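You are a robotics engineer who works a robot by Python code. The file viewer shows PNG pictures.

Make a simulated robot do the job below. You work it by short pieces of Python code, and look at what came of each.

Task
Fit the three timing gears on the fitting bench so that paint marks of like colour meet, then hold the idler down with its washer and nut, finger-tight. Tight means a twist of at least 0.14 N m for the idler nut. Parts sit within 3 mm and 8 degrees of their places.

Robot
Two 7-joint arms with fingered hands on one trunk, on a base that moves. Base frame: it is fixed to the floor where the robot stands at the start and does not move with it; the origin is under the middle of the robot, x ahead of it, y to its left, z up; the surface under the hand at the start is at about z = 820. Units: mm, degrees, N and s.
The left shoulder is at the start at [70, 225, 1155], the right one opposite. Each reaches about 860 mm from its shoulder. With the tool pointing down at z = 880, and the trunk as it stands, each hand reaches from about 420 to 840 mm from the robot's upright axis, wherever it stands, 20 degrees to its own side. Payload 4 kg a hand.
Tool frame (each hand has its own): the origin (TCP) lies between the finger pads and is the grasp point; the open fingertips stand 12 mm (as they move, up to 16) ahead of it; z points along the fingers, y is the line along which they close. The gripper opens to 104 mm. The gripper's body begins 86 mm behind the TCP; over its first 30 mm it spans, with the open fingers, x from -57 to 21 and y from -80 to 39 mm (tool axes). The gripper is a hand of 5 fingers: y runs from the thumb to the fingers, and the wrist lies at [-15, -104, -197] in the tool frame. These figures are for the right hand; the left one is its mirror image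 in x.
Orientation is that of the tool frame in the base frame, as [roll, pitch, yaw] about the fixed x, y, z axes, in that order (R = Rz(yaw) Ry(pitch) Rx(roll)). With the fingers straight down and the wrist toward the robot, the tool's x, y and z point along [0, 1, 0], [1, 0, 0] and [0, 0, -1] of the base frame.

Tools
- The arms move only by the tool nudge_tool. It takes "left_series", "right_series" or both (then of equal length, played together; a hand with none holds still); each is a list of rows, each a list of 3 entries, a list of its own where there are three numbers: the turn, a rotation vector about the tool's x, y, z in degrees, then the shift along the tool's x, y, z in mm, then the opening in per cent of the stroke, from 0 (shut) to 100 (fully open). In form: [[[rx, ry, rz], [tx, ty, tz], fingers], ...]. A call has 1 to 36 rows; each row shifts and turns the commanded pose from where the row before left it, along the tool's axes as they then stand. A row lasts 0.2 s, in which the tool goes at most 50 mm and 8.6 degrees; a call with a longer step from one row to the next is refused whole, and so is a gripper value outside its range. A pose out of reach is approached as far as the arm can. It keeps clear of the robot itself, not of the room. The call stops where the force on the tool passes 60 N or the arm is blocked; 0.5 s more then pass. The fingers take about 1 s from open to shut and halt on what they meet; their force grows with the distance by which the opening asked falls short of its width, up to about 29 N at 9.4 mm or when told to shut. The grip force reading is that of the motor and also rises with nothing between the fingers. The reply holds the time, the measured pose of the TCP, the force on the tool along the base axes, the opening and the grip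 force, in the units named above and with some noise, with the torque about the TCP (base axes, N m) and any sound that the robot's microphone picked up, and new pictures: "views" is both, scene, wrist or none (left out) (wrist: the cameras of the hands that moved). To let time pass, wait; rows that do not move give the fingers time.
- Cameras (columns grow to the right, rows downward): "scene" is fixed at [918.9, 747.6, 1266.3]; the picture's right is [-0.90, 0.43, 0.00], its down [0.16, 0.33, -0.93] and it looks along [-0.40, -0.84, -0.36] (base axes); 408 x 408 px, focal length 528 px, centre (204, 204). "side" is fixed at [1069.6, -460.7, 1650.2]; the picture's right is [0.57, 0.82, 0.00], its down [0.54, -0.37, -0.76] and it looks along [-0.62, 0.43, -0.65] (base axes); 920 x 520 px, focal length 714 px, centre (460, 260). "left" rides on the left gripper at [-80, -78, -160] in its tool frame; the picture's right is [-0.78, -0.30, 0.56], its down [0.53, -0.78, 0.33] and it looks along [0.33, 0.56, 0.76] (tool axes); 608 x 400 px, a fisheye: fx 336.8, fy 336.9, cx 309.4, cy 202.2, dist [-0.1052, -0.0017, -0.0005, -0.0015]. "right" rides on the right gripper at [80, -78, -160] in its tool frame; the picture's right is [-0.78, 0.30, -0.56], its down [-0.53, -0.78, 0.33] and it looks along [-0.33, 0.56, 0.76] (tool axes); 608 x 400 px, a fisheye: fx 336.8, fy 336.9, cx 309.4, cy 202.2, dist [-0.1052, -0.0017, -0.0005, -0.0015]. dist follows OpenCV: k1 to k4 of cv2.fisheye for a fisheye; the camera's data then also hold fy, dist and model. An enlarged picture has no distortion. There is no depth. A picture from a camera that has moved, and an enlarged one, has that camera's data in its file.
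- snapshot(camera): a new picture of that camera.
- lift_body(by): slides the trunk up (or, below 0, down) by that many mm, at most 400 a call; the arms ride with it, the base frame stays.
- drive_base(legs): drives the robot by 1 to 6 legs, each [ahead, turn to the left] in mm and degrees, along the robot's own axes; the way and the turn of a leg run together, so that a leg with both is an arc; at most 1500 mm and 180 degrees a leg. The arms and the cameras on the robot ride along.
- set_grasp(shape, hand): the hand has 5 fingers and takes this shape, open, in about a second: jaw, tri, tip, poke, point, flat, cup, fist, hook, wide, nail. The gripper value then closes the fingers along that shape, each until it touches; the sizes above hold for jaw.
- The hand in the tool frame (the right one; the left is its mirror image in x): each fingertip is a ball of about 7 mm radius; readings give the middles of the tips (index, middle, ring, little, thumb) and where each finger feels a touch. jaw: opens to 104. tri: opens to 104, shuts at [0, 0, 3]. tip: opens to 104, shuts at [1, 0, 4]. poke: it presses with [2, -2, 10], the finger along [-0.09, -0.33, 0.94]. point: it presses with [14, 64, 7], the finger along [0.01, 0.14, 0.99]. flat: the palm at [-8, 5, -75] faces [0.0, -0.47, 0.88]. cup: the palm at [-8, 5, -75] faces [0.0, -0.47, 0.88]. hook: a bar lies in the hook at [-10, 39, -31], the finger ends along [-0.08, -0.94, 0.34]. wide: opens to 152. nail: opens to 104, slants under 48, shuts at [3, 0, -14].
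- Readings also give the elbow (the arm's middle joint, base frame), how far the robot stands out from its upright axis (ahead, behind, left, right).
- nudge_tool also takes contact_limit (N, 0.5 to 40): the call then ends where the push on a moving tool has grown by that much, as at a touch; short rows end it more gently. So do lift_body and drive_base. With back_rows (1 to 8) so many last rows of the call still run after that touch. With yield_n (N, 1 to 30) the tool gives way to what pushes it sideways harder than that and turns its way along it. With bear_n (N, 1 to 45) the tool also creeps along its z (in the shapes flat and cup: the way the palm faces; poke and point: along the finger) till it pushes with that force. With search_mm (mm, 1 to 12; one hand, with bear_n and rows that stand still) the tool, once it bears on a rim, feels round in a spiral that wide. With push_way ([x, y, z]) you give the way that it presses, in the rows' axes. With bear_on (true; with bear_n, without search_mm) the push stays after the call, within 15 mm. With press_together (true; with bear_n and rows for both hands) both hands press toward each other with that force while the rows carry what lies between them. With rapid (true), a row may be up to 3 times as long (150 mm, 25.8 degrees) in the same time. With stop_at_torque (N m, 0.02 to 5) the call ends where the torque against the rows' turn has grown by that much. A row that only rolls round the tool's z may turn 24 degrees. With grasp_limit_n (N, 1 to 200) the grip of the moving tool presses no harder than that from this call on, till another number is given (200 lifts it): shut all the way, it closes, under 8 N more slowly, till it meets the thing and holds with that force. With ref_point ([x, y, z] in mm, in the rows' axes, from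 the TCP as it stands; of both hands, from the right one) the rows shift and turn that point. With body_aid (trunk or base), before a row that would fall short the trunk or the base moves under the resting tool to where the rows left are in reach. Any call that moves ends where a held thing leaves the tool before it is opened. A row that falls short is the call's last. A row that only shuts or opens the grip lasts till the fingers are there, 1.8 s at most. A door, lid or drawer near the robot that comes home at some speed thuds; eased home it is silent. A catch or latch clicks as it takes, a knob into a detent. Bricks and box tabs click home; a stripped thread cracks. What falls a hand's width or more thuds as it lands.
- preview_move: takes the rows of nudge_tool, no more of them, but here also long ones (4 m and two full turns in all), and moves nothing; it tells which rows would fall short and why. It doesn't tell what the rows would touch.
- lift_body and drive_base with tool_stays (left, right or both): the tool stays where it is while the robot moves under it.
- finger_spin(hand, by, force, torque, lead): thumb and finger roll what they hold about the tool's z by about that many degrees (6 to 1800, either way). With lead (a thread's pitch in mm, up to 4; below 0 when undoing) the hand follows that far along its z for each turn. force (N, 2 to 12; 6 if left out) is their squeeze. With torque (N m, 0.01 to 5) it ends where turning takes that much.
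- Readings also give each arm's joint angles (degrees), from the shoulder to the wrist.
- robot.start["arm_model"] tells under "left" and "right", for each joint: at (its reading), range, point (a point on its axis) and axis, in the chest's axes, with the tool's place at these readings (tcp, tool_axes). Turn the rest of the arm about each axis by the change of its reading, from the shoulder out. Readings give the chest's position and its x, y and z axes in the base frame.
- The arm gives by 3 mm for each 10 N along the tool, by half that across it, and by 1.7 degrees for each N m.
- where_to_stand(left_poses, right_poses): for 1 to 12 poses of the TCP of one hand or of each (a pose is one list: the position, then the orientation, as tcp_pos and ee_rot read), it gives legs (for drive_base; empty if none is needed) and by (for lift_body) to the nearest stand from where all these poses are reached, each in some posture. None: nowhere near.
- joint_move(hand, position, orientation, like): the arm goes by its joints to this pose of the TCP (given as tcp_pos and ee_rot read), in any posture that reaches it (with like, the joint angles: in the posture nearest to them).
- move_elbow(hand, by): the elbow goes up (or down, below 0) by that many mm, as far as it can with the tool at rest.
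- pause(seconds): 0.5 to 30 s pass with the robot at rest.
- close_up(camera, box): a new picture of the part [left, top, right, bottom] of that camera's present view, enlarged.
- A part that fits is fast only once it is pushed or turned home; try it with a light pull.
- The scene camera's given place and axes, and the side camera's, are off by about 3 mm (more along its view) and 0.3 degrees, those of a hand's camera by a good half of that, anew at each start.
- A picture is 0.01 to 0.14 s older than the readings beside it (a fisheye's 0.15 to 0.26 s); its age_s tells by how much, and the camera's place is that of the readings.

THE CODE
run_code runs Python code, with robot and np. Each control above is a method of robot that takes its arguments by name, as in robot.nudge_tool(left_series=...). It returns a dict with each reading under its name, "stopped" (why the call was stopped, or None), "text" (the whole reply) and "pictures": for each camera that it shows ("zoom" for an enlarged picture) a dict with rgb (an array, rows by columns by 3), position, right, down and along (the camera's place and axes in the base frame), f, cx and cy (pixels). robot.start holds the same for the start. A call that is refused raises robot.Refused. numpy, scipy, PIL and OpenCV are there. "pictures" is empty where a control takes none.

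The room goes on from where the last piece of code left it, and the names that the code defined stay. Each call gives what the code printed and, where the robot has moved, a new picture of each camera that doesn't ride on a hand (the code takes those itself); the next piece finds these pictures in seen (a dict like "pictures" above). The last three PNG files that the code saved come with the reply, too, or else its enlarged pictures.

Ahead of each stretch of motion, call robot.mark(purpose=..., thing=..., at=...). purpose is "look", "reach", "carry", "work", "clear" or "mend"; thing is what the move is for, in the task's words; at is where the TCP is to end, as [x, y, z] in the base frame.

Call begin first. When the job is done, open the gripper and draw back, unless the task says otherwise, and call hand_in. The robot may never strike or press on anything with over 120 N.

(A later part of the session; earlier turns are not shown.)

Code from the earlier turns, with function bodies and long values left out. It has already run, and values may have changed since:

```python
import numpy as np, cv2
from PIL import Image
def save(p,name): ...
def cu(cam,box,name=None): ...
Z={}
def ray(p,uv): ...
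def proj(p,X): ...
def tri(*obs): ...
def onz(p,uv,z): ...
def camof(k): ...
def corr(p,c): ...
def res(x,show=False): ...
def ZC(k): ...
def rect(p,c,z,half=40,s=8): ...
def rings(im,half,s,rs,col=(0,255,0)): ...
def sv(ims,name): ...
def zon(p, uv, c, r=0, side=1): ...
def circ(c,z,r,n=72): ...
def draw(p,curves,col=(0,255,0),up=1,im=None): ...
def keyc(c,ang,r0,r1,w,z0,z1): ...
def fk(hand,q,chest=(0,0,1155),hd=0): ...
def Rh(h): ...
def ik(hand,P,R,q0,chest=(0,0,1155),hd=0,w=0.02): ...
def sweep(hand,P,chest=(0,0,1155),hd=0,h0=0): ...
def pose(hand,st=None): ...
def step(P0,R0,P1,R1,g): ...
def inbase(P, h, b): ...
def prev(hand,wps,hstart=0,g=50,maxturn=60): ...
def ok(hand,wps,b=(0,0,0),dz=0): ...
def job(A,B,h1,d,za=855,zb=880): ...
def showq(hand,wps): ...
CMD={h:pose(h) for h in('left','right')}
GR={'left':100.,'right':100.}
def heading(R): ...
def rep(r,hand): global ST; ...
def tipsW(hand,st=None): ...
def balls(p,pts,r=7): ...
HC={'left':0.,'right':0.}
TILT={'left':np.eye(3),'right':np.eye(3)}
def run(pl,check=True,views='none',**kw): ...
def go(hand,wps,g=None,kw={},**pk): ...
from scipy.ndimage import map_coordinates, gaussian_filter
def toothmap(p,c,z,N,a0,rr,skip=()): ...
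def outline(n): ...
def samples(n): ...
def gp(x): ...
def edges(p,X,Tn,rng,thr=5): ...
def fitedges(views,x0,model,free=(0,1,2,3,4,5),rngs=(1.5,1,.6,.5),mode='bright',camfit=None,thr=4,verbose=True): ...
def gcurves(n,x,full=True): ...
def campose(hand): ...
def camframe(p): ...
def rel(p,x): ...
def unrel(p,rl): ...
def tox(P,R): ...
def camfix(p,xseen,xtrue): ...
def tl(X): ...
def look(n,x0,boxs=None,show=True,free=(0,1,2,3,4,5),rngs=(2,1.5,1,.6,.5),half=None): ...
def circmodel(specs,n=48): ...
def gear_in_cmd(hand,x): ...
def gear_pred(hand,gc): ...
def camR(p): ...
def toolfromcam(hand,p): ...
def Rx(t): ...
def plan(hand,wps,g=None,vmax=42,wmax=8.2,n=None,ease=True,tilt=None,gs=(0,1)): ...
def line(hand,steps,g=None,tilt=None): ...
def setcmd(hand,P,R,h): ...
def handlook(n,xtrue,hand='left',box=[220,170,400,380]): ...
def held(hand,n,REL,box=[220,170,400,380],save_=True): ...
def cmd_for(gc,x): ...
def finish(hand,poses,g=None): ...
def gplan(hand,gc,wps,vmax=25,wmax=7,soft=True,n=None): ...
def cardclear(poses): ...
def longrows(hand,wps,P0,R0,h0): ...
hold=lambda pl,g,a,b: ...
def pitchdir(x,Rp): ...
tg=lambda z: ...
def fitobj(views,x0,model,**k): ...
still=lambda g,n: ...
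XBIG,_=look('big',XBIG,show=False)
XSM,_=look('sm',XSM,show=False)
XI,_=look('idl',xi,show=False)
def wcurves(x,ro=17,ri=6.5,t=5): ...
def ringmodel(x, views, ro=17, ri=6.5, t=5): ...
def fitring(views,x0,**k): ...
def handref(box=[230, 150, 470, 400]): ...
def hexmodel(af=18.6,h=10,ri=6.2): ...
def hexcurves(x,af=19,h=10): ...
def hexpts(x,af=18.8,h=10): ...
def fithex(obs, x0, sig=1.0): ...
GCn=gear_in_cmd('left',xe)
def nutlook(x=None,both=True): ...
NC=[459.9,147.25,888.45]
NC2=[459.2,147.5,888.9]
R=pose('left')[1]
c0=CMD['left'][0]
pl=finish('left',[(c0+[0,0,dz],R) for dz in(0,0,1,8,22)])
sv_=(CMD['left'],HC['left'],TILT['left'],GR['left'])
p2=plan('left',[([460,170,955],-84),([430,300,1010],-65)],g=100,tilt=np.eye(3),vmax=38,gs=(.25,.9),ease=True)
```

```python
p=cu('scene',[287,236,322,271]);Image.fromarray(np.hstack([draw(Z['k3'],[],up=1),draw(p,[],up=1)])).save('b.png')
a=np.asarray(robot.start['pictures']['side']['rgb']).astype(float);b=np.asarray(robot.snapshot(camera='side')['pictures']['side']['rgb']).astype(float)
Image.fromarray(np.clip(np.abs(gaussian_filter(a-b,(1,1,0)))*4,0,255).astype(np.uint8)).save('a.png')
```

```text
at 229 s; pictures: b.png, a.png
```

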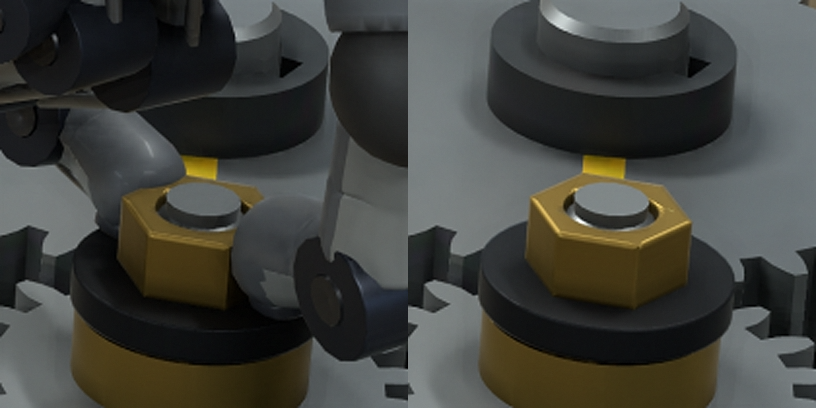

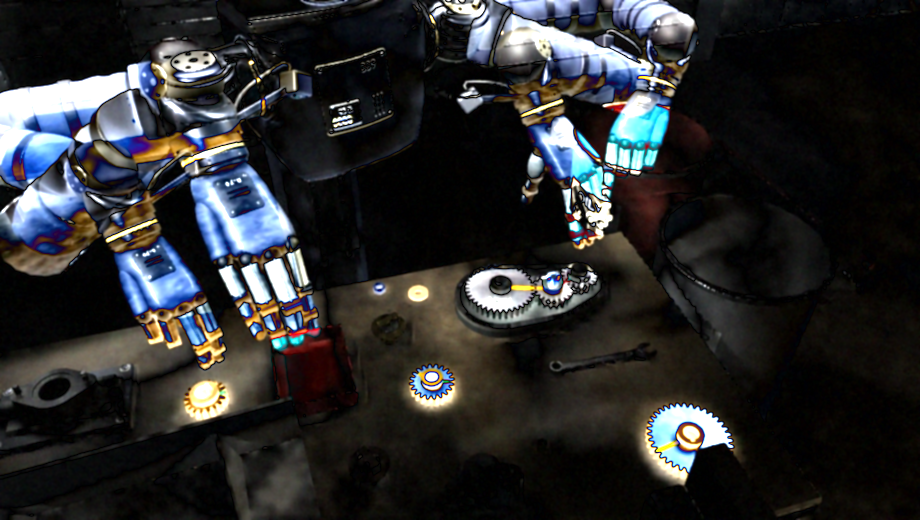

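Request:
hand_in()

```text
Handed in.
```

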